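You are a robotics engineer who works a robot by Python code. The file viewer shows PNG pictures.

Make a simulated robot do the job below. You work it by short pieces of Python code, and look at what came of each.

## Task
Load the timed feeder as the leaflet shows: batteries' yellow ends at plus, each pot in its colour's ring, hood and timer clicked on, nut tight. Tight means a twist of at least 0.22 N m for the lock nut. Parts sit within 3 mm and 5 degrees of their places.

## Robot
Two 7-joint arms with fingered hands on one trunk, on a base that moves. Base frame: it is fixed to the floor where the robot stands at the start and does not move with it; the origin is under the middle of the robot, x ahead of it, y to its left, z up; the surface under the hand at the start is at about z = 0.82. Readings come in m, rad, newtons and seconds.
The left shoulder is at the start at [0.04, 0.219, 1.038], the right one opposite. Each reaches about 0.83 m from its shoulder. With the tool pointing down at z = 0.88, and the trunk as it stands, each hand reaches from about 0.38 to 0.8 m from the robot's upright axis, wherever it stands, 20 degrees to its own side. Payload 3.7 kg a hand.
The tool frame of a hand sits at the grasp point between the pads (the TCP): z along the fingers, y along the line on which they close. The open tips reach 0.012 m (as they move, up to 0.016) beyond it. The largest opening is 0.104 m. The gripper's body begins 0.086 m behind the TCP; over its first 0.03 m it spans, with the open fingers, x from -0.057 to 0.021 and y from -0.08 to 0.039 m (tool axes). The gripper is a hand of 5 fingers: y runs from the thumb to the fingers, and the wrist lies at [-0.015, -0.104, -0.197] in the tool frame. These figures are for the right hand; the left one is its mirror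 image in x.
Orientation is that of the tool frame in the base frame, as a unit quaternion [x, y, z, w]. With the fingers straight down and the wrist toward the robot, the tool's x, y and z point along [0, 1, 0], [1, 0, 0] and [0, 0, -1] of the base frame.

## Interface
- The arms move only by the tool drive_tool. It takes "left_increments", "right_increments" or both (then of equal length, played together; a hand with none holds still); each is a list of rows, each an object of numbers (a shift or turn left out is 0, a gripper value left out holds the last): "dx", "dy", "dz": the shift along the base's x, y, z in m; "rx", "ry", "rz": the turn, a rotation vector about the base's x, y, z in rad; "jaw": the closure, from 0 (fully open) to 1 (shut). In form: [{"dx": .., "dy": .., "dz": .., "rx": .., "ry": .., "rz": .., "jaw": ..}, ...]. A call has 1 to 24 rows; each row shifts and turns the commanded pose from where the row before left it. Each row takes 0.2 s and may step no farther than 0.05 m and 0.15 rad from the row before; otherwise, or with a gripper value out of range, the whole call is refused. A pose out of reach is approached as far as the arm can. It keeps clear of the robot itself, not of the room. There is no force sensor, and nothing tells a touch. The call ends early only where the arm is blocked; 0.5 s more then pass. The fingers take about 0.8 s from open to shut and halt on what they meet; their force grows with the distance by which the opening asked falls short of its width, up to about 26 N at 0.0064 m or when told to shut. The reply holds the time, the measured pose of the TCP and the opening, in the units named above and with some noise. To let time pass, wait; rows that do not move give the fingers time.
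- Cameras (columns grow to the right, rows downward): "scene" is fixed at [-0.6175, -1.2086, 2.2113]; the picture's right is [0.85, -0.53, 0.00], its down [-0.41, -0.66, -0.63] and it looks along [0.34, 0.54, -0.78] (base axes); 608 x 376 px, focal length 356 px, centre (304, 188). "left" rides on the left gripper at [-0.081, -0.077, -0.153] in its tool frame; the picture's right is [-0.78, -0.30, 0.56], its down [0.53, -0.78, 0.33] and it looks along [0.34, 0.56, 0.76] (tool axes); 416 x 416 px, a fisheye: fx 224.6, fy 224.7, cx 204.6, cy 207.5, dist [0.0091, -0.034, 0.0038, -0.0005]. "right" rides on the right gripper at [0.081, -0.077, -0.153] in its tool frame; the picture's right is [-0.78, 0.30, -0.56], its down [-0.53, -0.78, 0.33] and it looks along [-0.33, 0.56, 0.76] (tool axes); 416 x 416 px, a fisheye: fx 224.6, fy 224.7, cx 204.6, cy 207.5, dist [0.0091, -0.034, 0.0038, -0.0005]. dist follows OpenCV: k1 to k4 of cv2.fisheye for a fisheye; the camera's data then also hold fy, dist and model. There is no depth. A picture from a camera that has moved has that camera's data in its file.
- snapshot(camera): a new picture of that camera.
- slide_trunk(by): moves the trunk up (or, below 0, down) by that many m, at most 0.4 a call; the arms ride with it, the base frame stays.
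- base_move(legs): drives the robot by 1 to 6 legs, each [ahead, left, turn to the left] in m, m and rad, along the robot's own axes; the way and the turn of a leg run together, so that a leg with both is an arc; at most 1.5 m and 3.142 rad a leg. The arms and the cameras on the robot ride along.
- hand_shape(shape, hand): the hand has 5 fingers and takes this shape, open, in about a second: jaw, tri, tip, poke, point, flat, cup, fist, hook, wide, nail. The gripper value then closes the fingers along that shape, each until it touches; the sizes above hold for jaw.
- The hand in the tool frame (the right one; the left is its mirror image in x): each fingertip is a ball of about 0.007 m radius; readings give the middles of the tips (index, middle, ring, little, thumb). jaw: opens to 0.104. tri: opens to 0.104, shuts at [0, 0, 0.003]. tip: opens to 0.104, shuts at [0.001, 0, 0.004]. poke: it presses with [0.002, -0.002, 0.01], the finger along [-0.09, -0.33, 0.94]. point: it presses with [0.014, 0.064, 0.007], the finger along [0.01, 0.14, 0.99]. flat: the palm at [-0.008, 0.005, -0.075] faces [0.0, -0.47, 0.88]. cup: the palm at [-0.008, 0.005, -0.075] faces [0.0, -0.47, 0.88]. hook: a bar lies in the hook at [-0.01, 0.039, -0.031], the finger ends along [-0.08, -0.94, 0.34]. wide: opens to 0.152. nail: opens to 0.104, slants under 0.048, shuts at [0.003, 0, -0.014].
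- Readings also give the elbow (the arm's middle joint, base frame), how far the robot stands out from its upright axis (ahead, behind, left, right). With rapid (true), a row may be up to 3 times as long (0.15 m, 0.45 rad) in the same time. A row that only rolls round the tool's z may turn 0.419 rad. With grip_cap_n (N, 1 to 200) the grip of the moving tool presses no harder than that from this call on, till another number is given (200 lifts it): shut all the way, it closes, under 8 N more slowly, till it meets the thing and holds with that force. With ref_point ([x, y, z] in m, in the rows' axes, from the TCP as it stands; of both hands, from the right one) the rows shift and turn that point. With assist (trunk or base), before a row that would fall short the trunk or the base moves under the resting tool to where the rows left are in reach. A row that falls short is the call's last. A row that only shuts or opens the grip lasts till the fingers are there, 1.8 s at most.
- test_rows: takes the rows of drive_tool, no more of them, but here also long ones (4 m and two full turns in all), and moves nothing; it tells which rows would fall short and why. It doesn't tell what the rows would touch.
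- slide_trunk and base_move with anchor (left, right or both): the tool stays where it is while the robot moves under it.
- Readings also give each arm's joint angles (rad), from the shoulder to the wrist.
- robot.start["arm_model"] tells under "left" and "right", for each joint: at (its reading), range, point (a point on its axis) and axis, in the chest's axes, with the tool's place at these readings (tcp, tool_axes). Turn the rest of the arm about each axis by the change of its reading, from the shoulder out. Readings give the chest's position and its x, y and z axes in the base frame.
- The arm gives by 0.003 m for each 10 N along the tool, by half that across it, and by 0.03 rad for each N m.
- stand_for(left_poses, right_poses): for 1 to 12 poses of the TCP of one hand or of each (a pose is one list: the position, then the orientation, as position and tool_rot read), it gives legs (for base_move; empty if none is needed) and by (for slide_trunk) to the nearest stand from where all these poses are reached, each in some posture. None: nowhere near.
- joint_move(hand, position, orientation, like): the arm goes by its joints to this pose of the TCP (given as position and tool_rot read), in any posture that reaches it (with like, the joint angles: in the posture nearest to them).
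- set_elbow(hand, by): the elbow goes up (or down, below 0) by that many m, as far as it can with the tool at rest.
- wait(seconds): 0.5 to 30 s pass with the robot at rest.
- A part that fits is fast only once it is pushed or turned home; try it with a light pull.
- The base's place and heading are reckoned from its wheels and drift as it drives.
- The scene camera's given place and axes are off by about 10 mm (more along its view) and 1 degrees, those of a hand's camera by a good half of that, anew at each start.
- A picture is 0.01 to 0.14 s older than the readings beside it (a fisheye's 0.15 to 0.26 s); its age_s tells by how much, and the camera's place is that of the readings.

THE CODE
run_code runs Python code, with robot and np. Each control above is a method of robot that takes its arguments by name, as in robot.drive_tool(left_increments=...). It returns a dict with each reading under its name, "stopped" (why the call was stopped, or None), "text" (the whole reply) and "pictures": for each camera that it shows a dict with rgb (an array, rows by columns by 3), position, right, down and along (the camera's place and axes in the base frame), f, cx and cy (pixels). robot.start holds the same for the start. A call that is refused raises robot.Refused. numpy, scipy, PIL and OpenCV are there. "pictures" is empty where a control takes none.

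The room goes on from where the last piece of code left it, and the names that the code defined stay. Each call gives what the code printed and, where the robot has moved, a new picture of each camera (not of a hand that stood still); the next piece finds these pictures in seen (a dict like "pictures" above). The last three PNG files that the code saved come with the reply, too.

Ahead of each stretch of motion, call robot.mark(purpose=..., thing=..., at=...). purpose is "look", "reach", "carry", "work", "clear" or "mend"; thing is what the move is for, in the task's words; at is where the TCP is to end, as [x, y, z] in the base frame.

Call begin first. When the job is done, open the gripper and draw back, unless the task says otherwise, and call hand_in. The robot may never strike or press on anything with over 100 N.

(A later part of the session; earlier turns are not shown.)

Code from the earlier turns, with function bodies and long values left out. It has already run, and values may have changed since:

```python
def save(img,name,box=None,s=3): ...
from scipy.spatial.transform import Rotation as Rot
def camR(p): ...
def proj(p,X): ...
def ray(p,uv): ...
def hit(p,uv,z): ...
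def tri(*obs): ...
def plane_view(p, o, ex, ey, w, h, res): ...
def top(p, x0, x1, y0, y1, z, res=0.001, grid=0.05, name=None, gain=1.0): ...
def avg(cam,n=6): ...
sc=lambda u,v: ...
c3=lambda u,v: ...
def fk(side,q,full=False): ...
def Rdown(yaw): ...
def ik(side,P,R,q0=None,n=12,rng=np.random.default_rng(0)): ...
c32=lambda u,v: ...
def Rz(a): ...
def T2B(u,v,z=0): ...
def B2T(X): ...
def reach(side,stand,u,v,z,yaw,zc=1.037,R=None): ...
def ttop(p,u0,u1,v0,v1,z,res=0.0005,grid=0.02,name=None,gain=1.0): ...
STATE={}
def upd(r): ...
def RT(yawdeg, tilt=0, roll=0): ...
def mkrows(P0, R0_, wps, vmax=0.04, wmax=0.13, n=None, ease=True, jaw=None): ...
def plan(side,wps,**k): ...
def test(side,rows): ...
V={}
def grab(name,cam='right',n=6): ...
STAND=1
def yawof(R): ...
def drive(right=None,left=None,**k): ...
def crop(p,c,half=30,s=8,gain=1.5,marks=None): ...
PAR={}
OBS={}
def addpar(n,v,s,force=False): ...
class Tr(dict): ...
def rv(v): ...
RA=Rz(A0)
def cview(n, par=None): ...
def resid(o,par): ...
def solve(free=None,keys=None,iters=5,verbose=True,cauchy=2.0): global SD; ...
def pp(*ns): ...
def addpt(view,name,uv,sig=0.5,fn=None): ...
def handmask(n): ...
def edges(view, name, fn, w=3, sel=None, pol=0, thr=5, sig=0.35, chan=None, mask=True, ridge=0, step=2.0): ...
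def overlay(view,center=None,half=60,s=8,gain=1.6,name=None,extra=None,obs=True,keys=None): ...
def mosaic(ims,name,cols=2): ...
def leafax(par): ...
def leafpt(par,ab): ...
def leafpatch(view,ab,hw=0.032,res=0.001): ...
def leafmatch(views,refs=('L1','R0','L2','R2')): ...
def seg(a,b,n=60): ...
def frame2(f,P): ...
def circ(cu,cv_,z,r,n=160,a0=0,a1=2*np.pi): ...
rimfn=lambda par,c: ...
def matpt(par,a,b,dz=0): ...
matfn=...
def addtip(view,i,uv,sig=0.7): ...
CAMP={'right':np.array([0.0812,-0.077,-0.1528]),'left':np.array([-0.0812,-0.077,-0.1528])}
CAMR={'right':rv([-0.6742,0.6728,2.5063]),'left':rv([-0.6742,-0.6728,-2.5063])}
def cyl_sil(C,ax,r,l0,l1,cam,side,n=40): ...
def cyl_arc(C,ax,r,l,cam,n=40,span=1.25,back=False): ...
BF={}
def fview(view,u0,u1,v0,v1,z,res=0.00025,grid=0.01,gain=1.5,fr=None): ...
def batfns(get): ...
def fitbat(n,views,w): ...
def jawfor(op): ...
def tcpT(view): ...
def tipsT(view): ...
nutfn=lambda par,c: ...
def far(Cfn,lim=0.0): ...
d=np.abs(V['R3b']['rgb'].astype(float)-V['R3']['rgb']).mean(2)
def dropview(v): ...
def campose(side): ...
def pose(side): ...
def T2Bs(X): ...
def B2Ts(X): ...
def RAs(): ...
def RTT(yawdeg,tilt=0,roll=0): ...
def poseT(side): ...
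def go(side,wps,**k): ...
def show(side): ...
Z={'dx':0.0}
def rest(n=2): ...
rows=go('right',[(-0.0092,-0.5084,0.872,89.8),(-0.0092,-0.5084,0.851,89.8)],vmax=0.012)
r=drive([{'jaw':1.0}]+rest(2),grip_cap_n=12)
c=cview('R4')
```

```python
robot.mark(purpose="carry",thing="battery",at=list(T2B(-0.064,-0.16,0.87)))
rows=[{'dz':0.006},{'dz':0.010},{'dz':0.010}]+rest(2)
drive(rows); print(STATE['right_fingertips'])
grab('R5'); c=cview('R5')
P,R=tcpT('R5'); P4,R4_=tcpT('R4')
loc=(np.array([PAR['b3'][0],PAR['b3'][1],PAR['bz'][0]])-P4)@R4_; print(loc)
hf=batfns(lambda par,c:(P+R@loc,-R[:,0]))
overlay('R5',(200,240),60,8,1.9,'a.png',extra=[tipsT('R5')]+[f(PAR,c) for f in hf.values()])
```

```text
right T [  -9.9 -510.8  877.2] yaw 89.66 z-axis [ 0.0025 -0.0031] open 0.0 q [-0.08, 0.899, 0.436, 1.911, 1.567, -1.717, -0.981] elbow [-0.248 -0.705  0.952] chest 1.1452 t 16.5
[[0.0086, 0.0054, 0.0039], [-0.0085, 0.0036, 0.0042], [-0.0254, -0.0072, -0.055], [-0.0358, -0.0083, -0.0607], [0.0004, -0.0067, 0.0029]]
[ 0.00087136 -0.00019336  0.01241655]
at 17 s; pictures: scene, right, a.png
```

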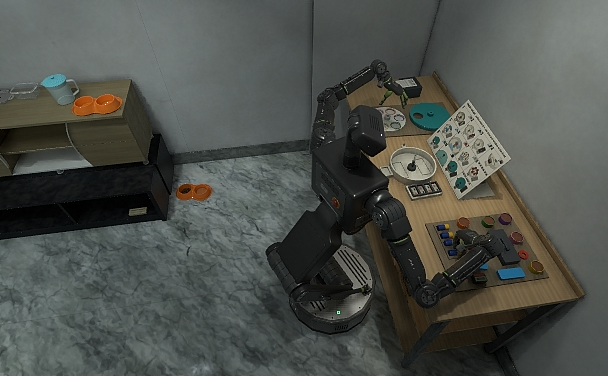

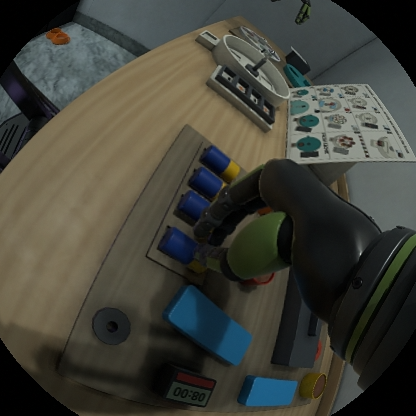

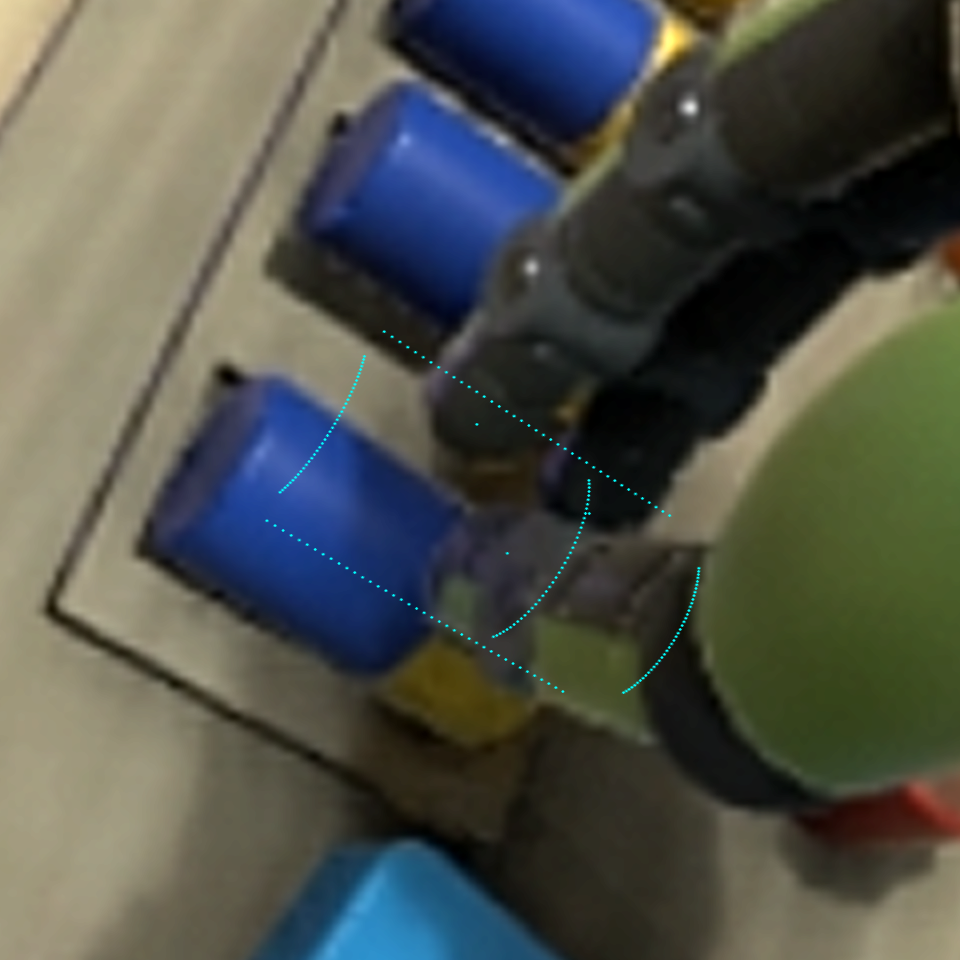

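```python
c=cview('R5')
cr=[]
for v in ('R3b','R4','R5'):
    c=cview(v); cr.append(overlay(v,(-0.009,-0.47,0.842),55,6,2.2,extra=[tipsT(v)]+[f(PAR,c) for n in BF for f in BF[n].values()],obs=False))
mosaic(cr,'a.png',2)
S=avg('scene',10); save(np.clip(S['rgb']*2.5,0,255).astype(np.uint8),'b.png',(425,215,505,285),14)
save(np.clip(V['R5']['rgb']*3.5,0,255).astype(np.uint8),'c.png',(170,150,300,300),8)
```

```text
at 17 s; pictures: a.png, b.png, c.png
```

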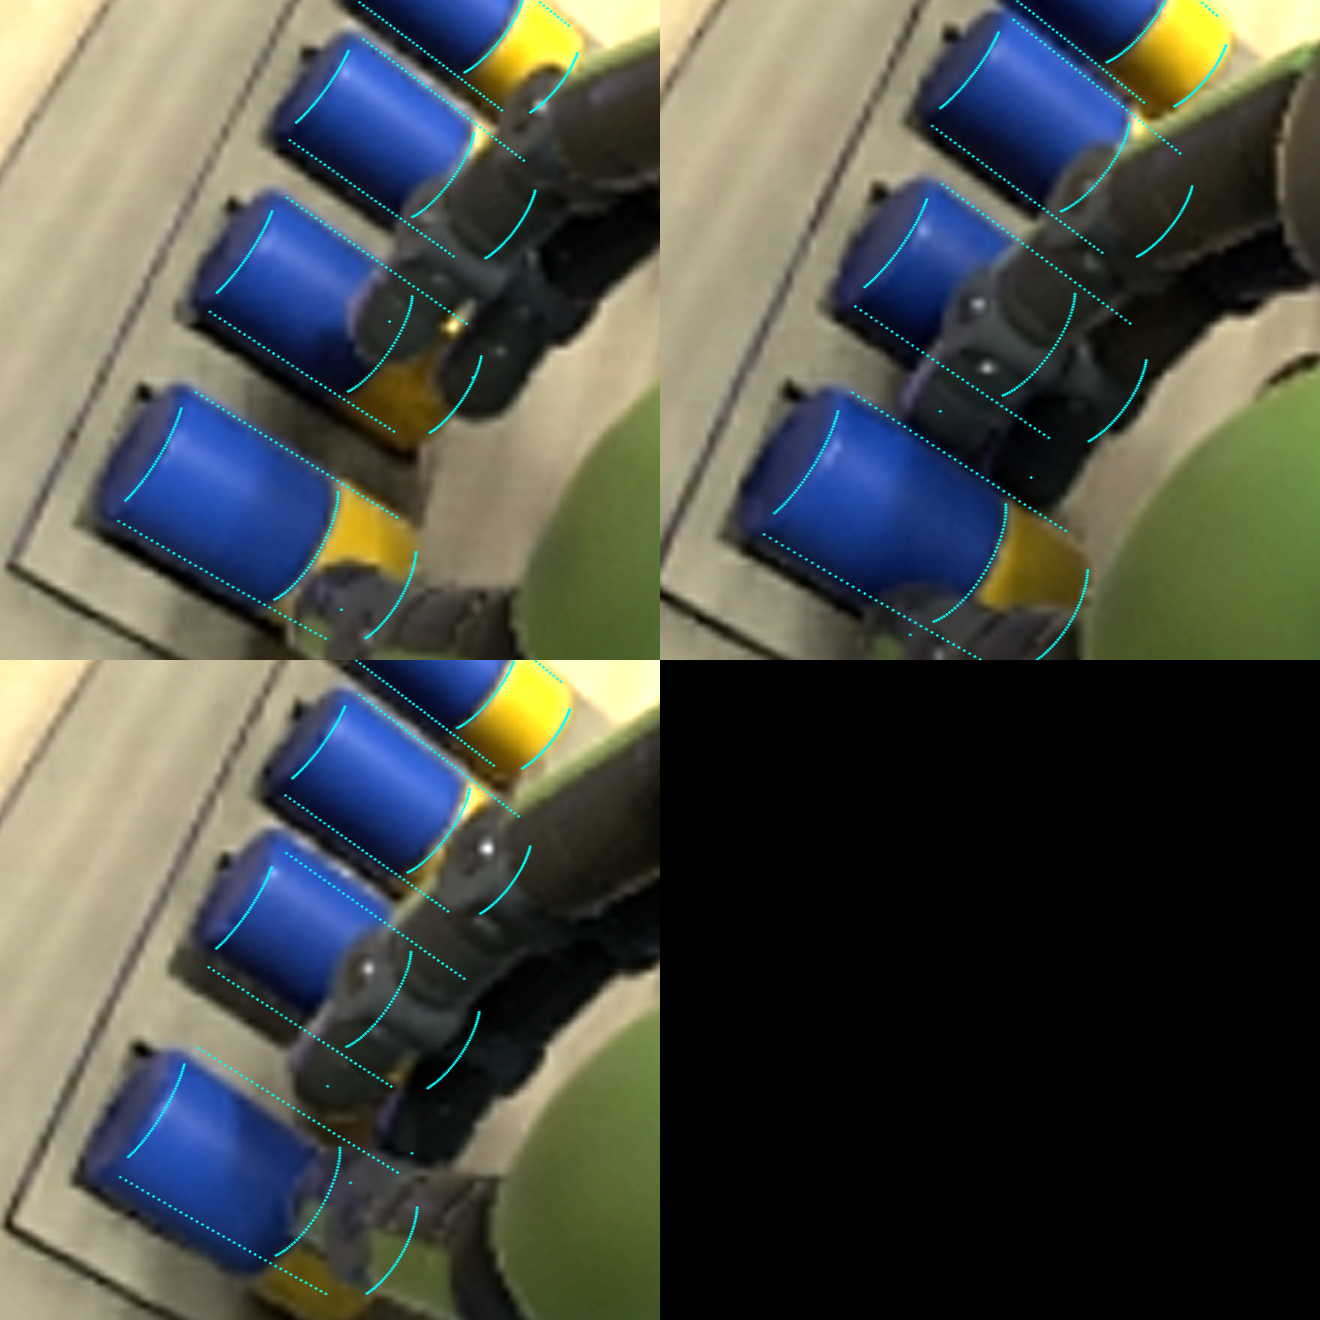

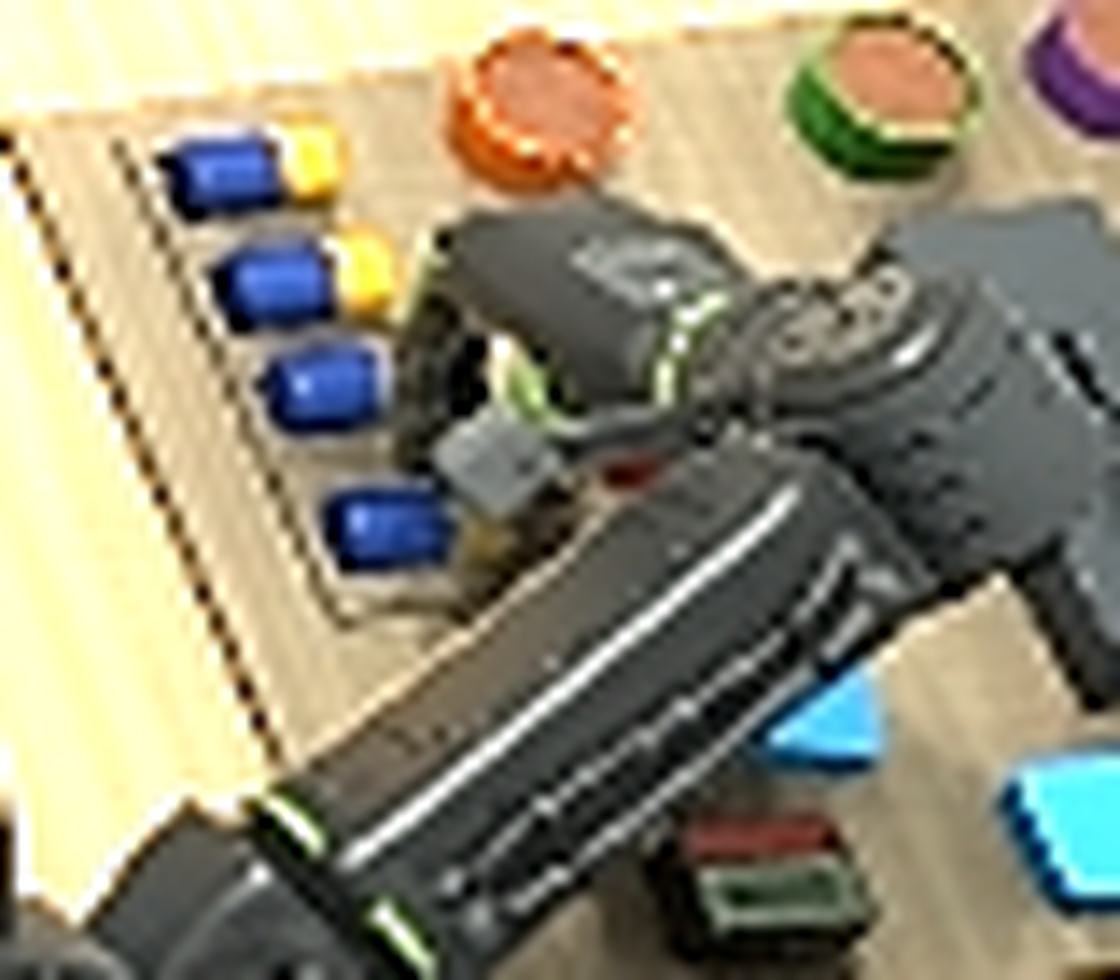

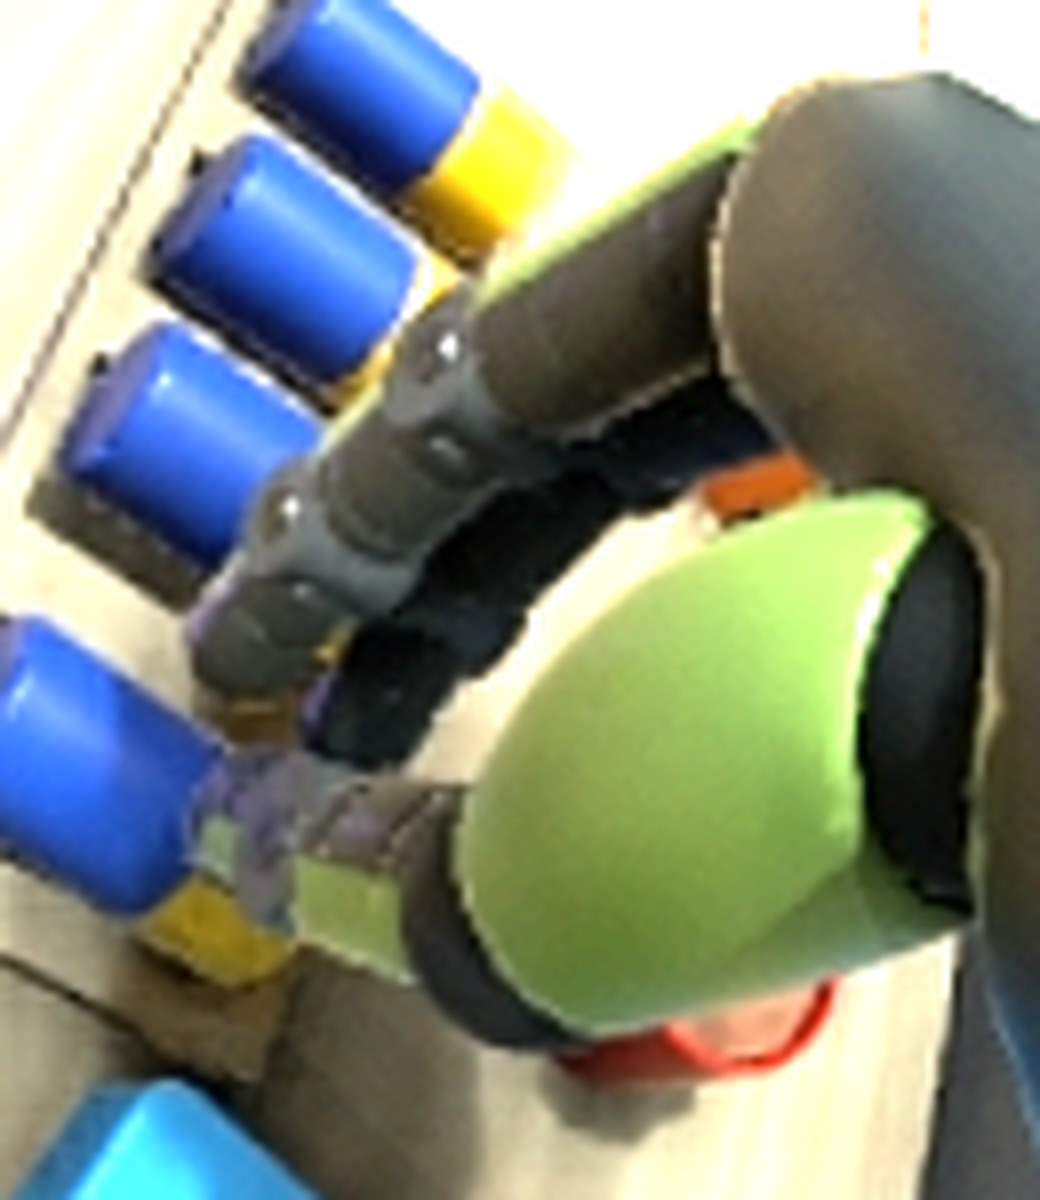

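```python
robot.mark(purpose="mend",thing="battery",at=list(T2B(-0.009,-0.510,0.851)))
r=robot.hand_shape(shape='tip',hand='right'); upd(r); print(STATE['right_fingertips'],STATE['right_opening'])
rows=go('right',[(-0.009,-0.510,0.877,0)],jaw=jawfor(0.062))
drive(rows+rest(2)); print(STATE['right_fingertips'])
grab('R6'); c=cview('R6')
overlay('R6',(195,225),75,8,1.9,'a.png',extra=[tipsT('R6')]+[f(PAR,c) for n in BF for f in BF[n].values()])
```

```text
[[0.0003, 0.0574, 0.0024], [-0.0094, -0.0047, -0.0441], [-0.0254, -0.0072, -0.055], [-0.0358, -0.0083, -0.0607], [0.0003, -0.0561, 0.0026]] 0.0983
right T [  -9.6 -509.5  878. ] yaw 0.26 z-axis [-0.0006  0.0041] open 0.0616 q [-0.175, 0.586, 0.44, 2.433, 0.499, -1.749, 0.469] elbow [-0.302 -0.651  0.889] chest 1.1451 t 21.4
[[-0.0001, 0.0374, 0.004], [-0.0095, -0.0032, -0.0472], [-0.0254, -0.0072, -0.055], [-0.0358, -0.0083, -0.0607], [0.0005, -0.0388, 0.0035]]
at 21 s; pictures: scene, right, a.png
```

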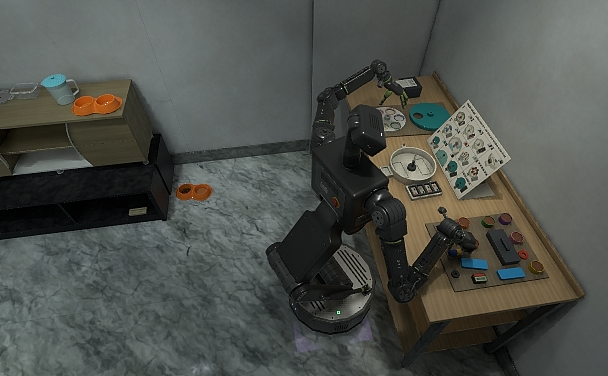

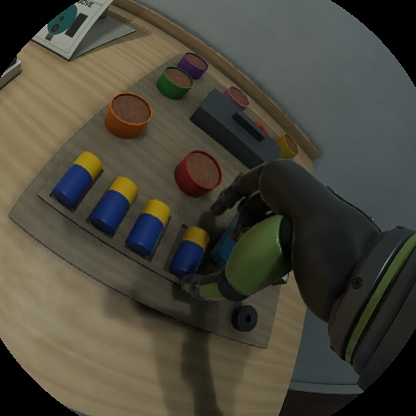

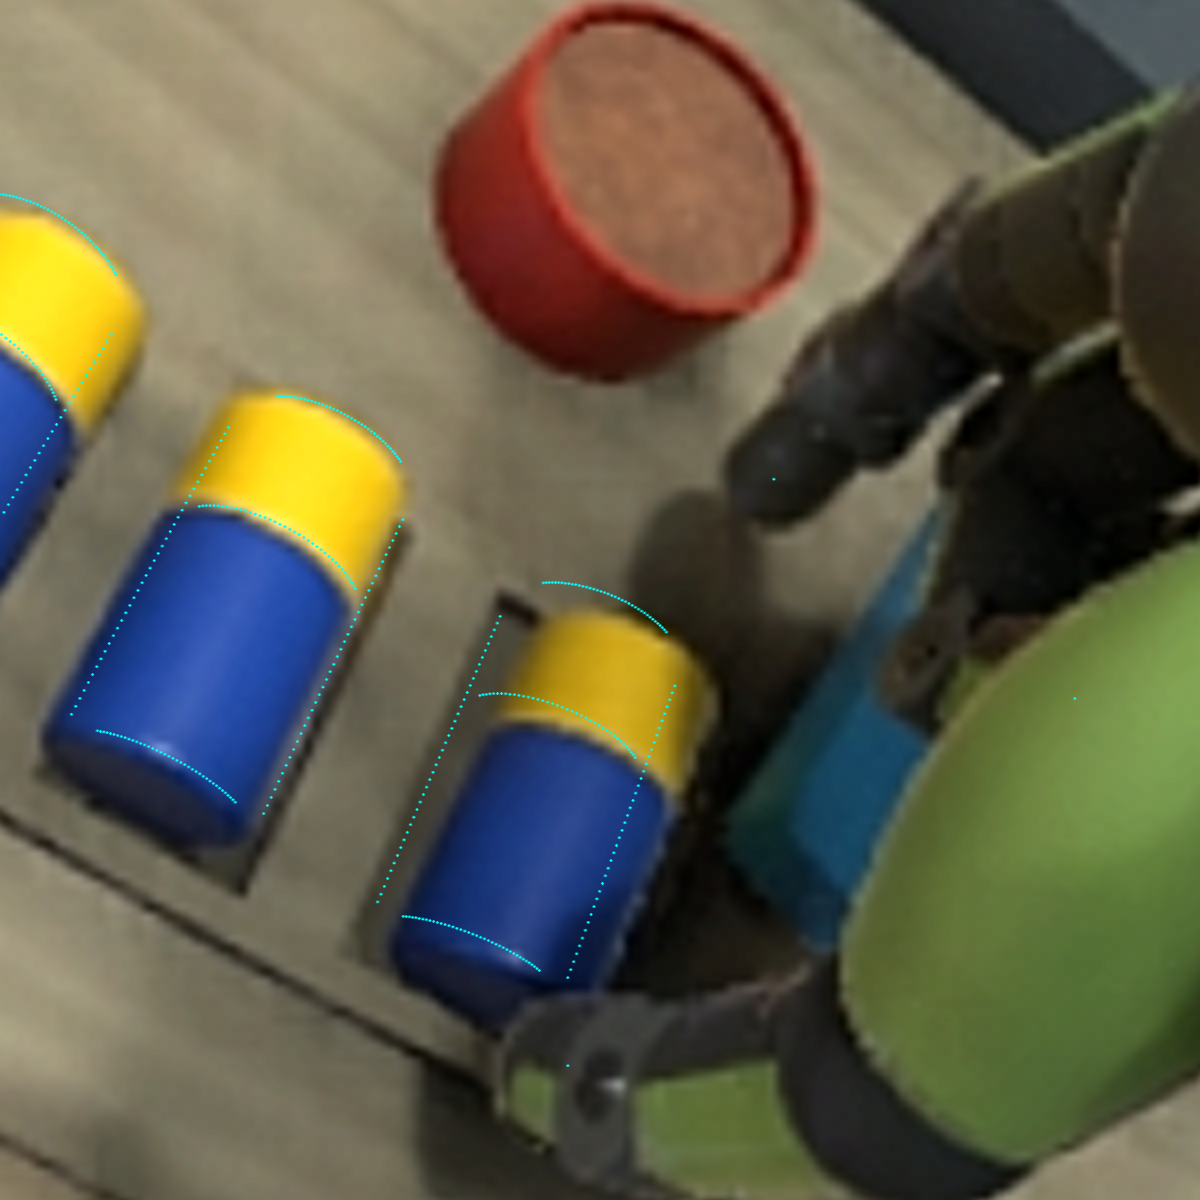

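```python
def rename(oldviews,n):
    # freeze old observations of a part that has since moved
    pass
addpar('pdim',[0.0245,0.0235,0.857,0.825],[.003,.003,.01,.005])  # r top, r bottom, z top, z bottom
POT0={'orange':(0.092,-0.376),'red':(0.085,-0.486),'green':(0.207,-0.387),'purple':(0.293,-0.385),'pink':(0.290,-0.487),'yellow':(0.290,-0.627)}
def vcyl_arc(C,r,cam,far,span=1.45,n=70):
    d=(cam-C)[:2]; a0=np.arctan2(d[1],d[0])+(np.pi if far else 0)
    return circ(C[0],C[1],C[2],r,n,a0-span,a0+span)
PF={}
for k,uv in POT0.items():
    n='pot_'+k; addpar(n,uv,.02)
    PF[k]={'top':(lambda par,c,n=n:vcyl_arc(np.r_[par[n],par['pdim'][2]],par['pdim'][0],c['position'],True)),
           'bot':(lambda par,c,n=n:vcyl_arc(np.r_[par[n],par['pdim'][3]],par['pdim'][1],c['position'],False,1.2))}
ims=[]
for v in ('R1','R2','R6'):
    c=cview(v)
    for k in ('orange','red'):
        ims.append(overlay(v,(*POT0[k],0.84),32,7,1.9,extra=[f(PAR,c) for f in PF[k].values()],obs=False))
mosaic(ims,'a.png',2)
ims=[overlay(v,PAR['nut0'][:3],30,7,2.5,extra=[nutfn(PAR,None)],obs=False) for v in ('R1','R2','R3b','R4','R5','R6')]
mosaic(ims,'b.png',3)
```

```text
at 21 s; pictures: a.png, b.png
```

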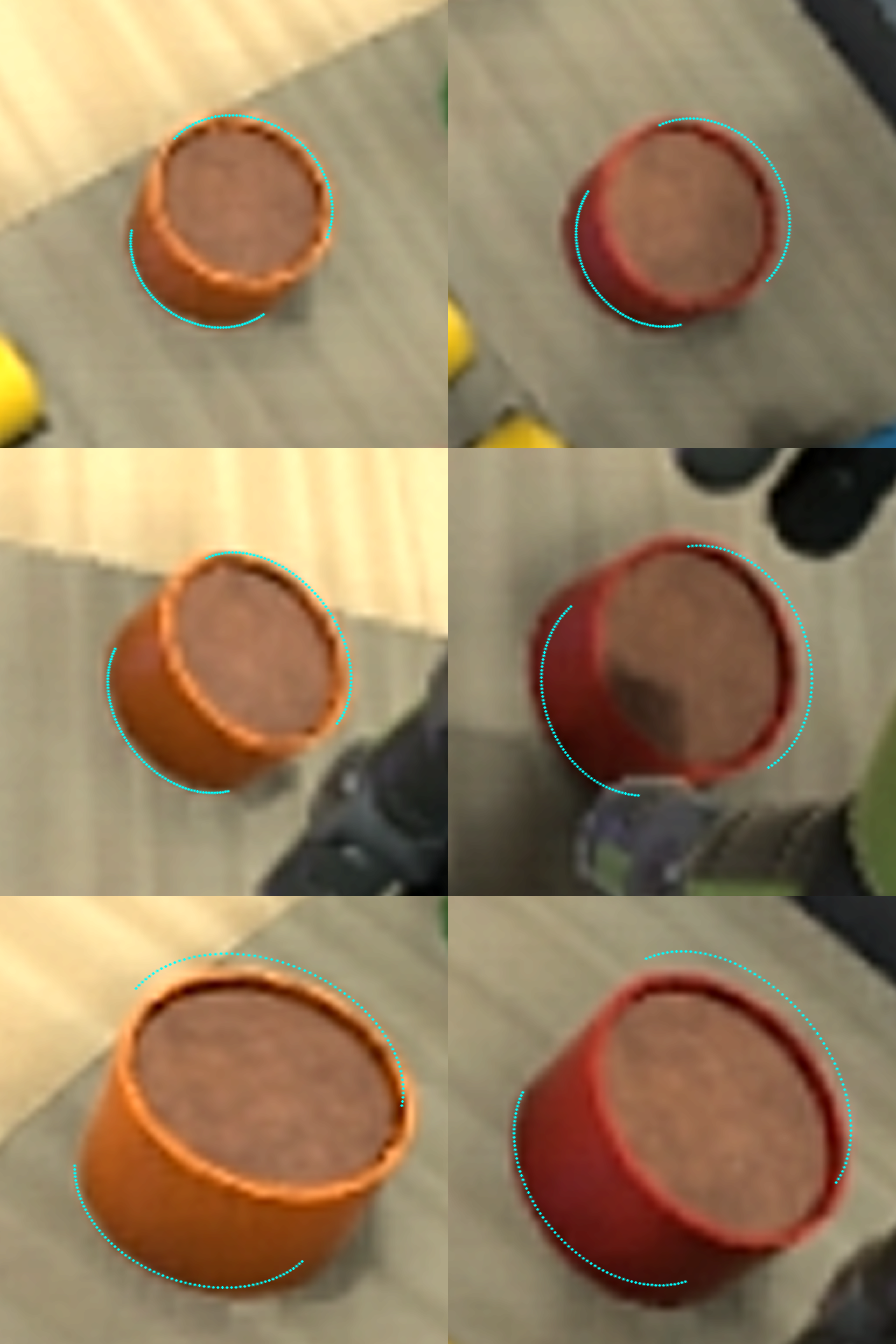

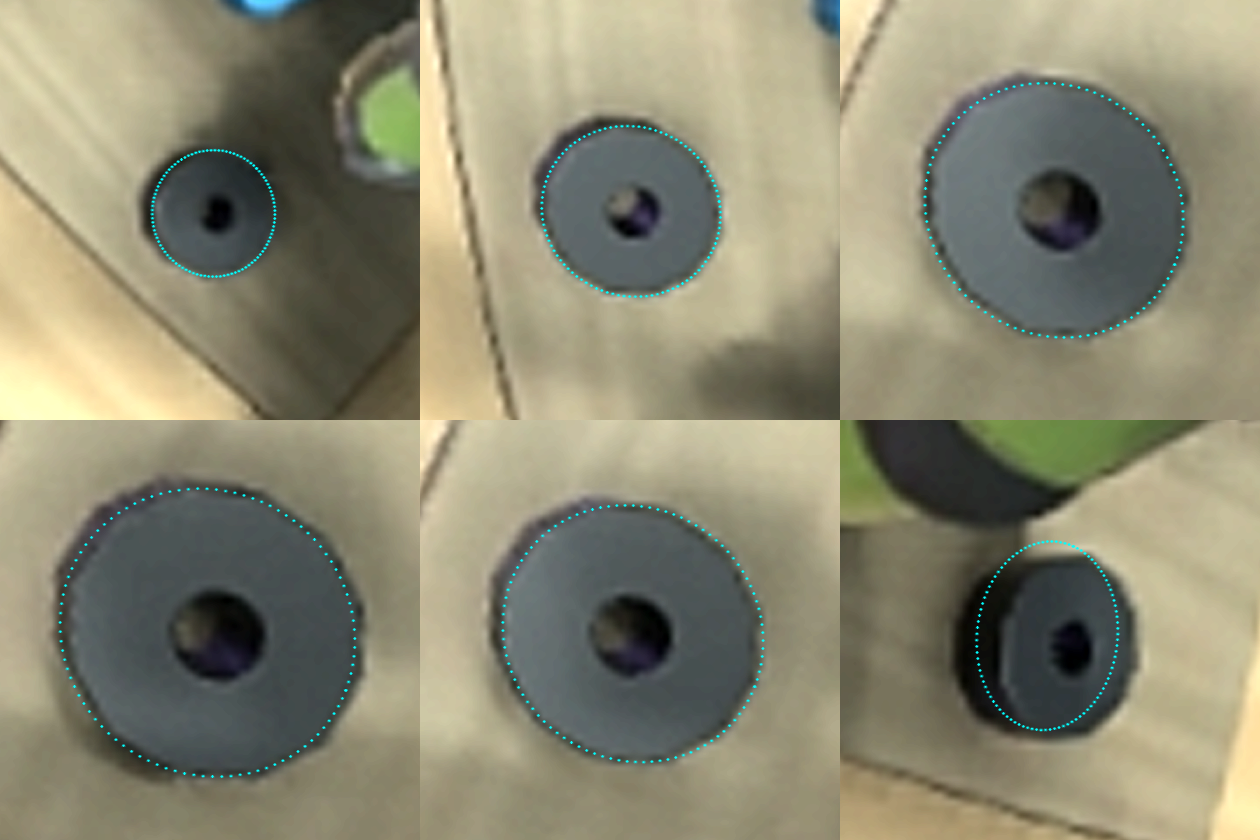

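```python
addpar('nuthole',[0.0052],.002)
nuth=lambda par,c:circ(*par['nut0'][:3],par['nuthole'][0],60)
nutfar=lambda par,c:vcyl_arc(par['nut0'][:3],par['nut0'][3],c['position'],True,1.4)
NH={'R1':(216,213),'R2':(633-420,211),'R3b':(1060-840,209),'R4':(217,635-420),'R5':(630-420,634-420),'R6':(1071-840,648-420)}
for v,q in NH.items():
    uv=np.round(proj(cview(v),PAR['nut0'][:3]))-30+(np.array(q)+.5)/7-.5
    NH[v]=uv
for v,uv in NH.items(): addpt(v,'nutc',uv,0.3,fn=lambda par,c:par['nut0'][None,:3])
PAR['pot_red'][:]=[0.082,-0.484]
solve()
def fitpot(k,views,w):
    for v in views:
        for e,f in PF[k].items(): edges(v,'pot_'+k+e,f,w=w,thr=6,step=1.5)
for w in (3,2,1.5):
    for k in ('orange','red'): fitpot(k,['R1','R2','R6'],w)
    for v in ('R4','R5','R6'):
        leafmatch([v]); edges(v,'matN',matfn['matN'],w=w,ridge=-1,thr=5)
        if v!='R6': edges(v,'rim',rimfn,w=2,ridge=1,thr=8)
    fitbat('b0',['R6'],w); fitbat('b1',['R6'],w)
    solve()
pp('cam_right','cam_left','stand0','b0','b1','b2','b3','bz','bdim','mat','fd','rim','pdim','nut0',*['vn_'+v for v in V if v[0]=='R' and v!='R3'])
c=cview('R6')
overlay('R6',(150,200),120,5,1.9,'a.png',extra=[tipsT('R6')]+[f(PAR,c) for n in ('b2','b3') for f in BF[n].values()])
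```

```text
n 1679 median|r| 0.28 out 0.011
n 2632 median|r| 0.29 out 0.011
n 2658 median|r| 0.29 out 0.01
n 2654 median|r| 0.29 out 0.009
cam_right [-3.8  5.6 -7.9  4.6  7.5 -2.2] +- [0.5 0.6 0.8 2.3 1.5 2.9]
cam_left [-1.5 -3.3  2.9 -3.1  3.7 13.1] +- [1.2 1.3 1.  2.8 2.5 3.1]
stand0 [ 4.9 -0.8 -3.8] +- [1.8 1.4 1.7]
b0 [ -10.  -382.1    1.2] +- [0.5 0.4 5.3]
b1 [ -10.2 -424.3    4.6] +- [0.4 0.3 5.2]
b2 [ -10.5 -466.7   -4.5] +- [0.3 0.3 6.5]
b3 [ -10.6 -509.1   -6.3] +- [0.3 0.3 5.5]
bz [843.1] +- [0.9]
bdim [12.3 23.9  6.7] +- [0.  0.1 0.1]
mat [ -74.1 -360.9   -6.4  324.9  410.   825.6] +- [ 0.6  8.5  3.8 12.6 20.   1.7]
fd [-19.5  -3.4  40.2] +- [ 1.9  1.1 28.7]
rim [113.8 870.6] +- [0.3 0.9]
pdim [ 24.4  25.1 856.  829.8] +- [0.2 0.2 0.9 0.9]
nut0 [ -48.7 -607.1  844.2   16. ] +- [0.5 0.4 1.1 5. ]
vn_R0 [-0.3  0.3  0.2 -1.9 -1.5 -0.4] +- [0.3 0.3 0.3 0.8 0.8 0.9]
vn_R1 [ 0.7  0.5 -0.1 -0.6  1.4  0.2] +- [0.3 0.3 0.3 0.7 0.7 0.6]
vn_R2 [ 0.1  0.1  0.4  0.8  1.5 -0. ] +- [0.4 0.3 0.3 0.8 1.1 0.6]
vn_R3b [-0.1 -0.1 -0.4  0.4  1.   0.7] +- [0.2 0.2 0.2 0.7 0.7 0.6]
vn_R4 [-0.2  0.   0.2  0.  -0.3  0.5] +- [0.2 0.2 0.2 0.7 0.7 0.6]
vn_R5 [ 0.3 -0.1  0.3  0.4  0.7 -1.2] +- [0.2 0.2 0.2 0.7 0.7 0.6]
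vn_R6 [-0.5 -0.5 -0.1  1.7 -1.2  0.1] +- [0.3 0.3 0.2 0.8 0.9 0.7]
at 21 s; pictures: a.png
```

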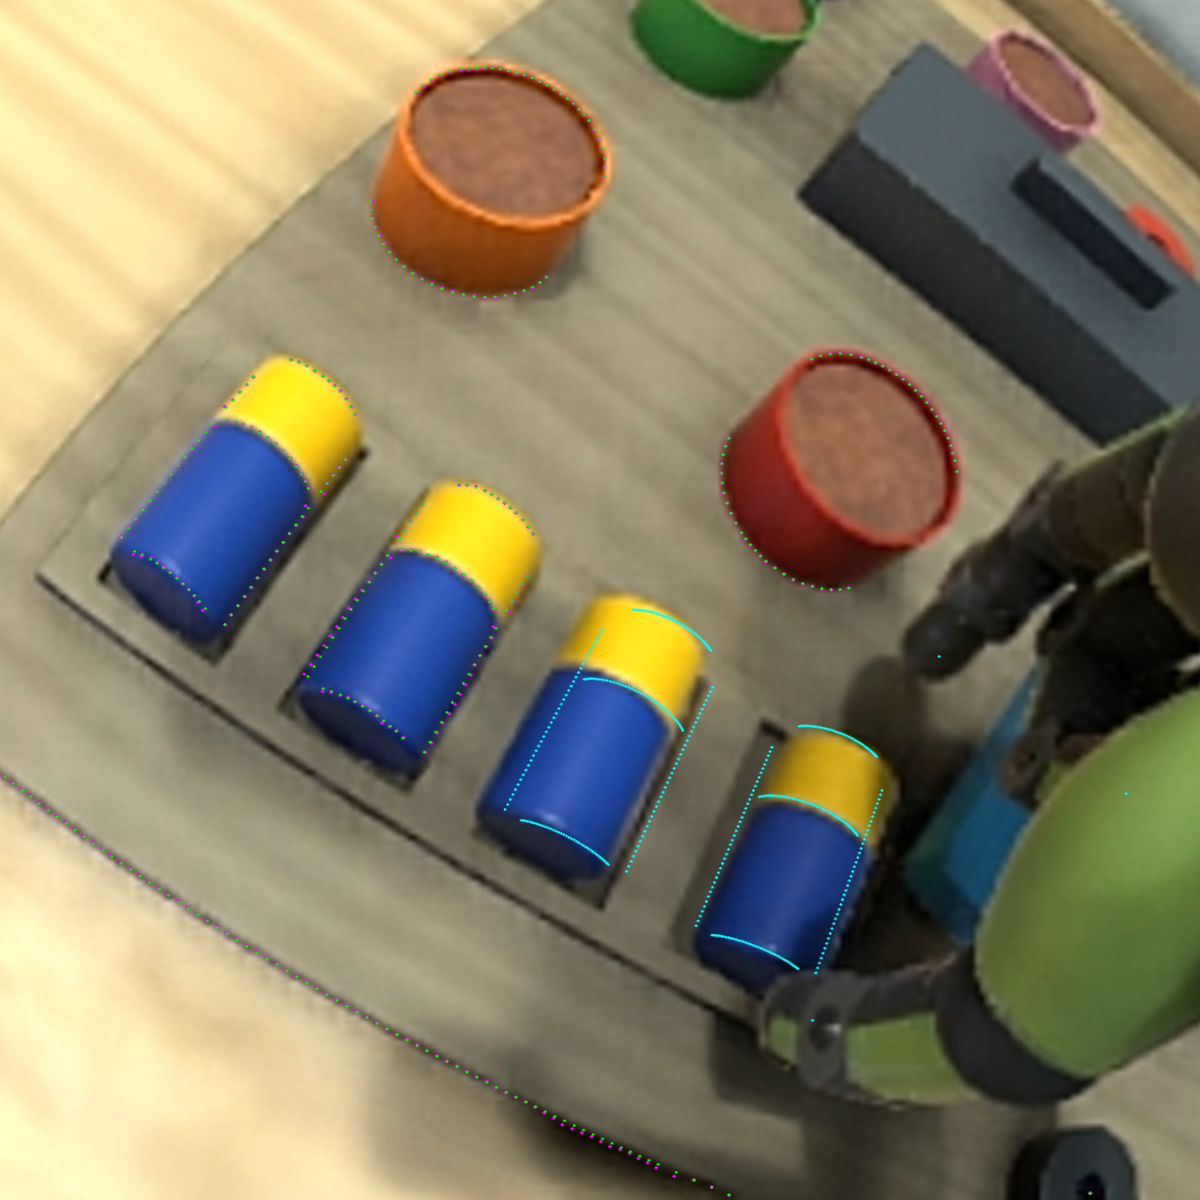

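```python
def newbat(n,uvy):
    addpar(n,uvy,[.02,.02,.05],force=True)
    BF[n]=batfns(lambda par,c,n=n:(np.array([par[n][0],par[n][1],par['bz'][0]]),np.array([np.cos(par[n][2]),np.sin(par[n][2]),0])))
newbat('b2m',[-0.0105,-0.4625,0]); newbat('b3m',[-0.0106,-0.511,0])
for w in (3,2,1.5):
    for n in ('b2m','b3m'): fitbat(n,['R6'],w)
    solve(free=lambda n:n in('b2m','b3m'),verbose=False)
pp('b2m','b3m')
overlay('R6',(175,235),50,8,1.9,'a.png',extra=[tipsT('R6')])
r=robot.set_elbow(hand='right',by=0.12); upd(r); show('right')
u,v,_=PAR['b3m']
rows=go('right',[(u+0.0006,v,0.868,0),(u+0.0006,v,0.851,0)],vmax=0.012)
drive(rows+rest(2))
```

```text
b2m [ -10.4 -462.4   -1.4] +- [0.1 0.1 4.6]
b3m [ -11.1 -511.1  -44.6] +- [0.1 0.1 6.6]
right T [  -9.9 -509.7  877.4] yaw 0.23 z-axis [-0.0019  0.0039] open 0.0616 q [-0.475, 1.047, 0.424, 2.435, 0.661, -1.456, 0.918] elbow [-0.29  -0.746  1.003] chest 1.146 t 22.6
right T [  -8.2 -510.7  850.9] yaw -0.22 z-axis [-0.0022  0.0008] open 0.0616 q [-0.506, 1.014, 0.356, 2.4, 0.574, -1.384, 0.925] elbow [-0.298 -0.747  0.998] chest 1.1476 t 23.9
at 24 s; pictures: scene, right, a.png
```

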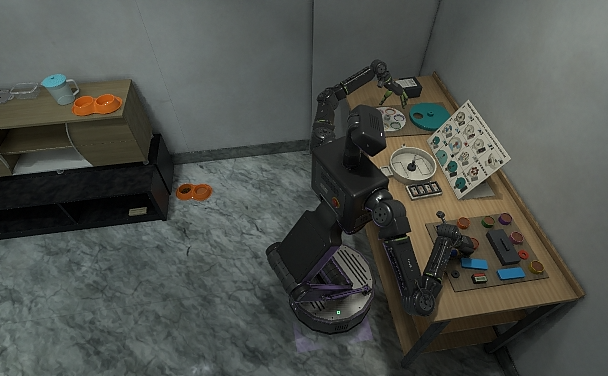

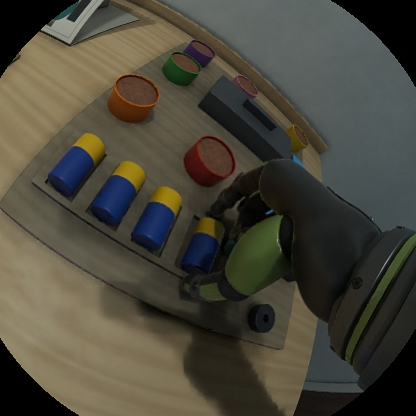

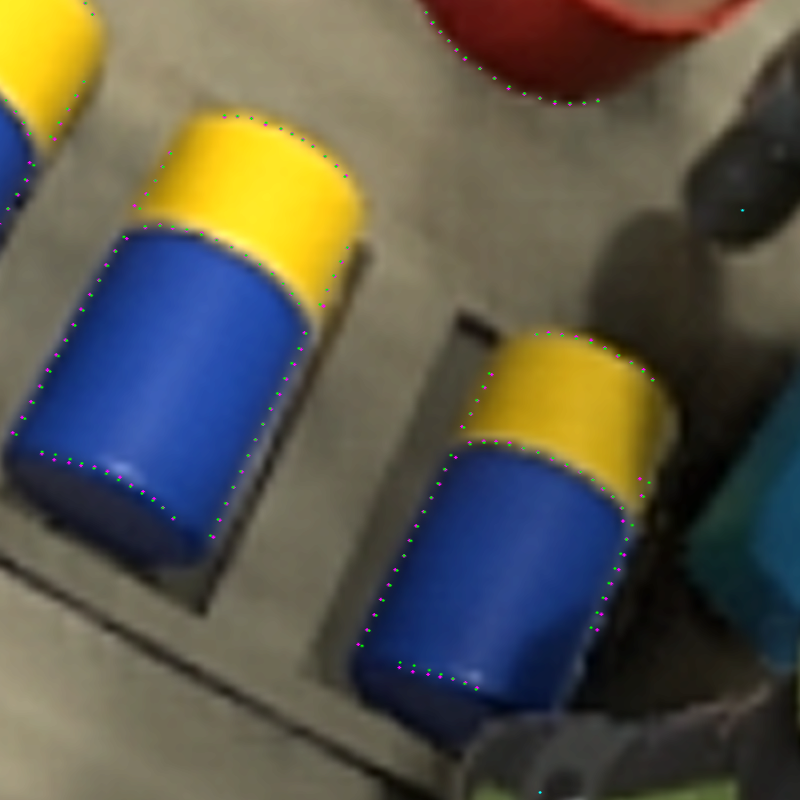

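```python
def dT(du=0,dv=0,dz=0,yaw=0,**k):
    d=RAs()@np.array([du,dv,dz]); return dict(dx=float(d[0]),dy=float(d[1]),dz=float(d[2]),rz=float(np.radians(yaw)),**k)
drive([dT(-0.002,0,0),{'jaw':1.0}]+rest(1),grip_cap_n=15); print(STATE['right_fingertips'])
grab('R7')
robot.mark(purpose="carry",thing="battery",at=list(T2B(0.042,-0.155,0.866)))
if 0.044<STATE['right_opening']<0.053:
    drive([dT(dz=0.008),dT(dz=0.015),dT(dz=0.012)]+rest(2)); print(STATE['right_fingertips'])
    grab('R8'); P,R=tcpT('R8'); P7,R7=tcpT('R7')
    loc=(np.array([PAR['b3m'][0],PAR['b3m'][1],PAR['bz'][0]])-P7)@R7; print(loc)
    hf=batfns(lambda par,c:(P+R@loc,R[:,1])); c=cview('R8')
    overlay('R8',(200,240),60,8,1.9,'a.png',extra=[tipsT('R8')]+[f(PAR,c) for f in hf.values()])
```

```text
right T [  -9.6 -511.   851.5] yaw -0.24 z-axis [0.0009 0.0011] open 0.0432 q [-0.515, 1.007, 0.361, 2.409, 0.567, -1.384, 0.925] elbow [-0.301 -0.746  0.998] chest 1.1476 t 25.8
[[0.0002, 0.0284, 0.0034], [-0.0096, -0.0027, -0.0545], [-0.0242, -0.0071, -0.0608], [-0.0353, -0.0079, -0.0666], [-0.0002, -0.0301, 0.0025]]
at 26 s; pictures: scene, right
```

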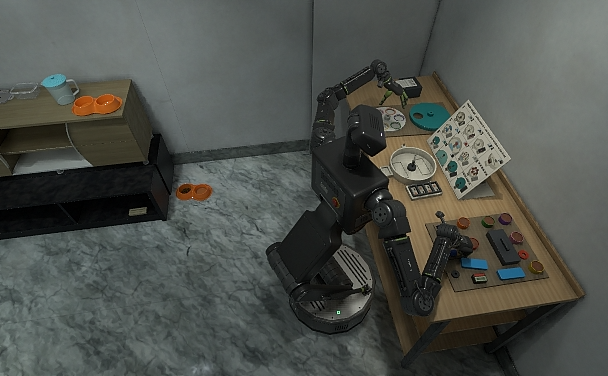

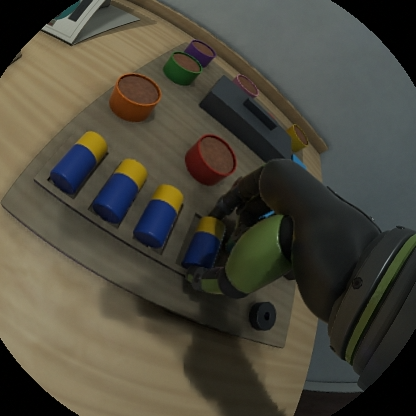

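```python
c=cview('R7')
print(tipsT('R7')*1000)
def ballpts(view,i,r=0.007):
    c=cview(view); C=tipsT(view)[i]; d=C-c['position']; d/=np.linalg.norm(d); e1=np.cross(d,[0,0,1]); e1/=np.linalg.norm(e1); e2=np.cross(d,e1); a=np.linspace(0,2*np.pi,30)
    return C+r*(np.cos(a)[:,None]*e1+np.sin(a)[:,None]*e2)
overlay('R7',(208,248),52,10,2.8,'a.png',extra=[tipsT('R7'),ballpts('R7',0),ballpts('R7',4)]+[f(PAR,c) for f in BF['b3m'].values()])
```

```text
[[  18.7891935  -510.8591602   848.10949531]
 [ -12.40091265 -520.59274212  905.97261497]
 [ -16.86902656 -535.18157757  912.25402306]
 [ -17.72187866 -546.28498798  918.04210567]
 [ -39.70891013 -511.01271764  848.95816669]]
at 26 s; pictures: a.png
```

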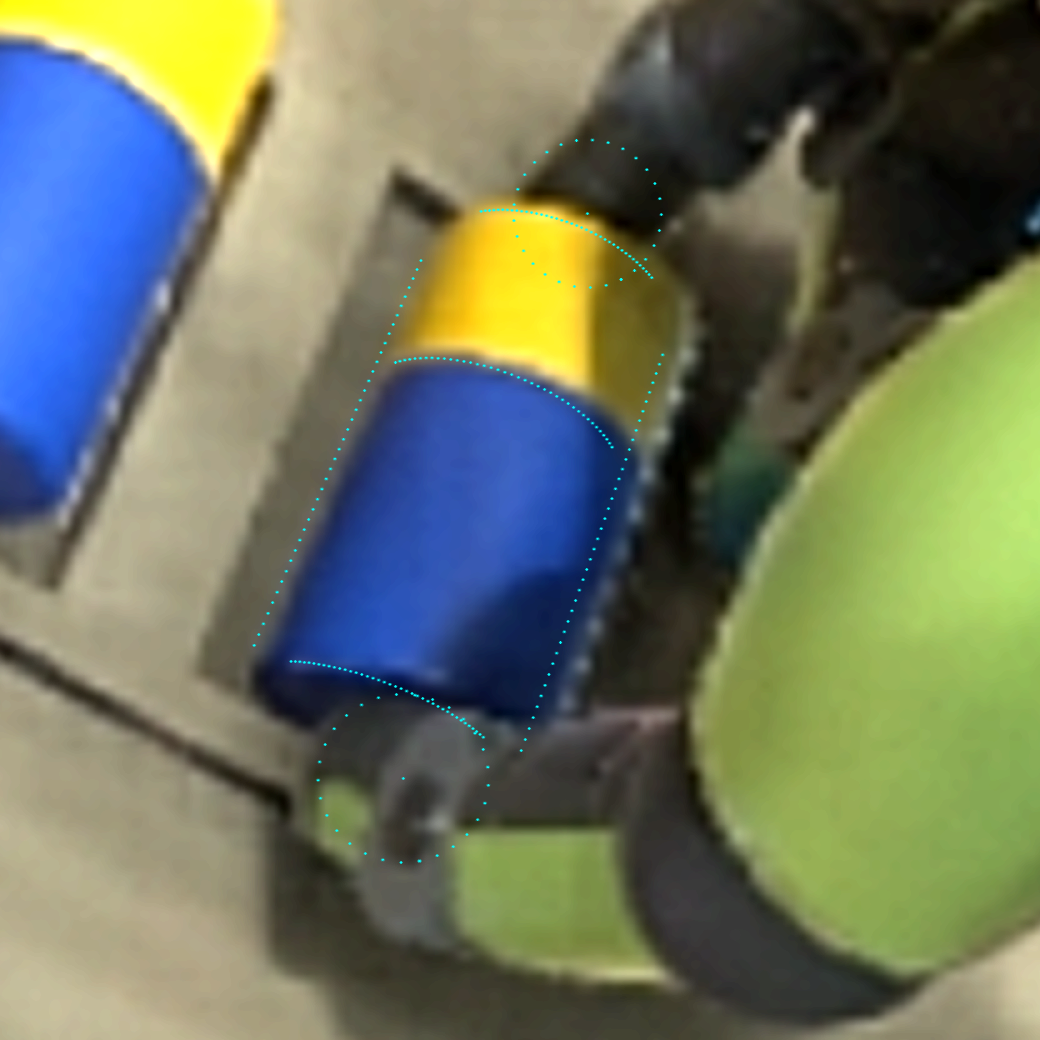

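```python
drive([dT(dz=0.008),dT(dz=0.015),dT(dz=0.012)]+rest(2)); print(STATE['right_fingertips'])
grab('R8'); P,R=tcpT('R8'); P7,R7=tcpT('R7')
loc=(np.array([PAR['b3m'][0],PAR['b3m'][1]-0.001,PAR['bz'][0]])-P7)@R7; print(loc)
hf=batfns(lambda par,c:(P+R@loc,R[:,1])); c=cview('R8')
overlay('R8',(208,248),52,10,2.8,'a.png',extra=[tipsT('R8')]+[f(PAR,c) for f in hf.values()])
```

```text
right T [ -11.6 -512.1  886.1] yaw -0.33 z-axis [-0.0012 -0.0069] open 0.0427 q [-0.48, 1.054, 0.449, 2.452, 0.675, -1.484, 0.925] elbow [-0.288 -0.75   1.008] chest 1.1476 t 26.9
[[0.0002, 0.0284, 0.0034], [-0.0087, -0.002, -0.0598], [-0.0241, -0.0051, -0.0646], [-0.037, -0.0053, -0.0711], [-0.0002, -0.0301, 0.0025]]
[-0.00119874 -0.00151941  0.00842024]
at 27 s; pictures: scene, right, a.png
```

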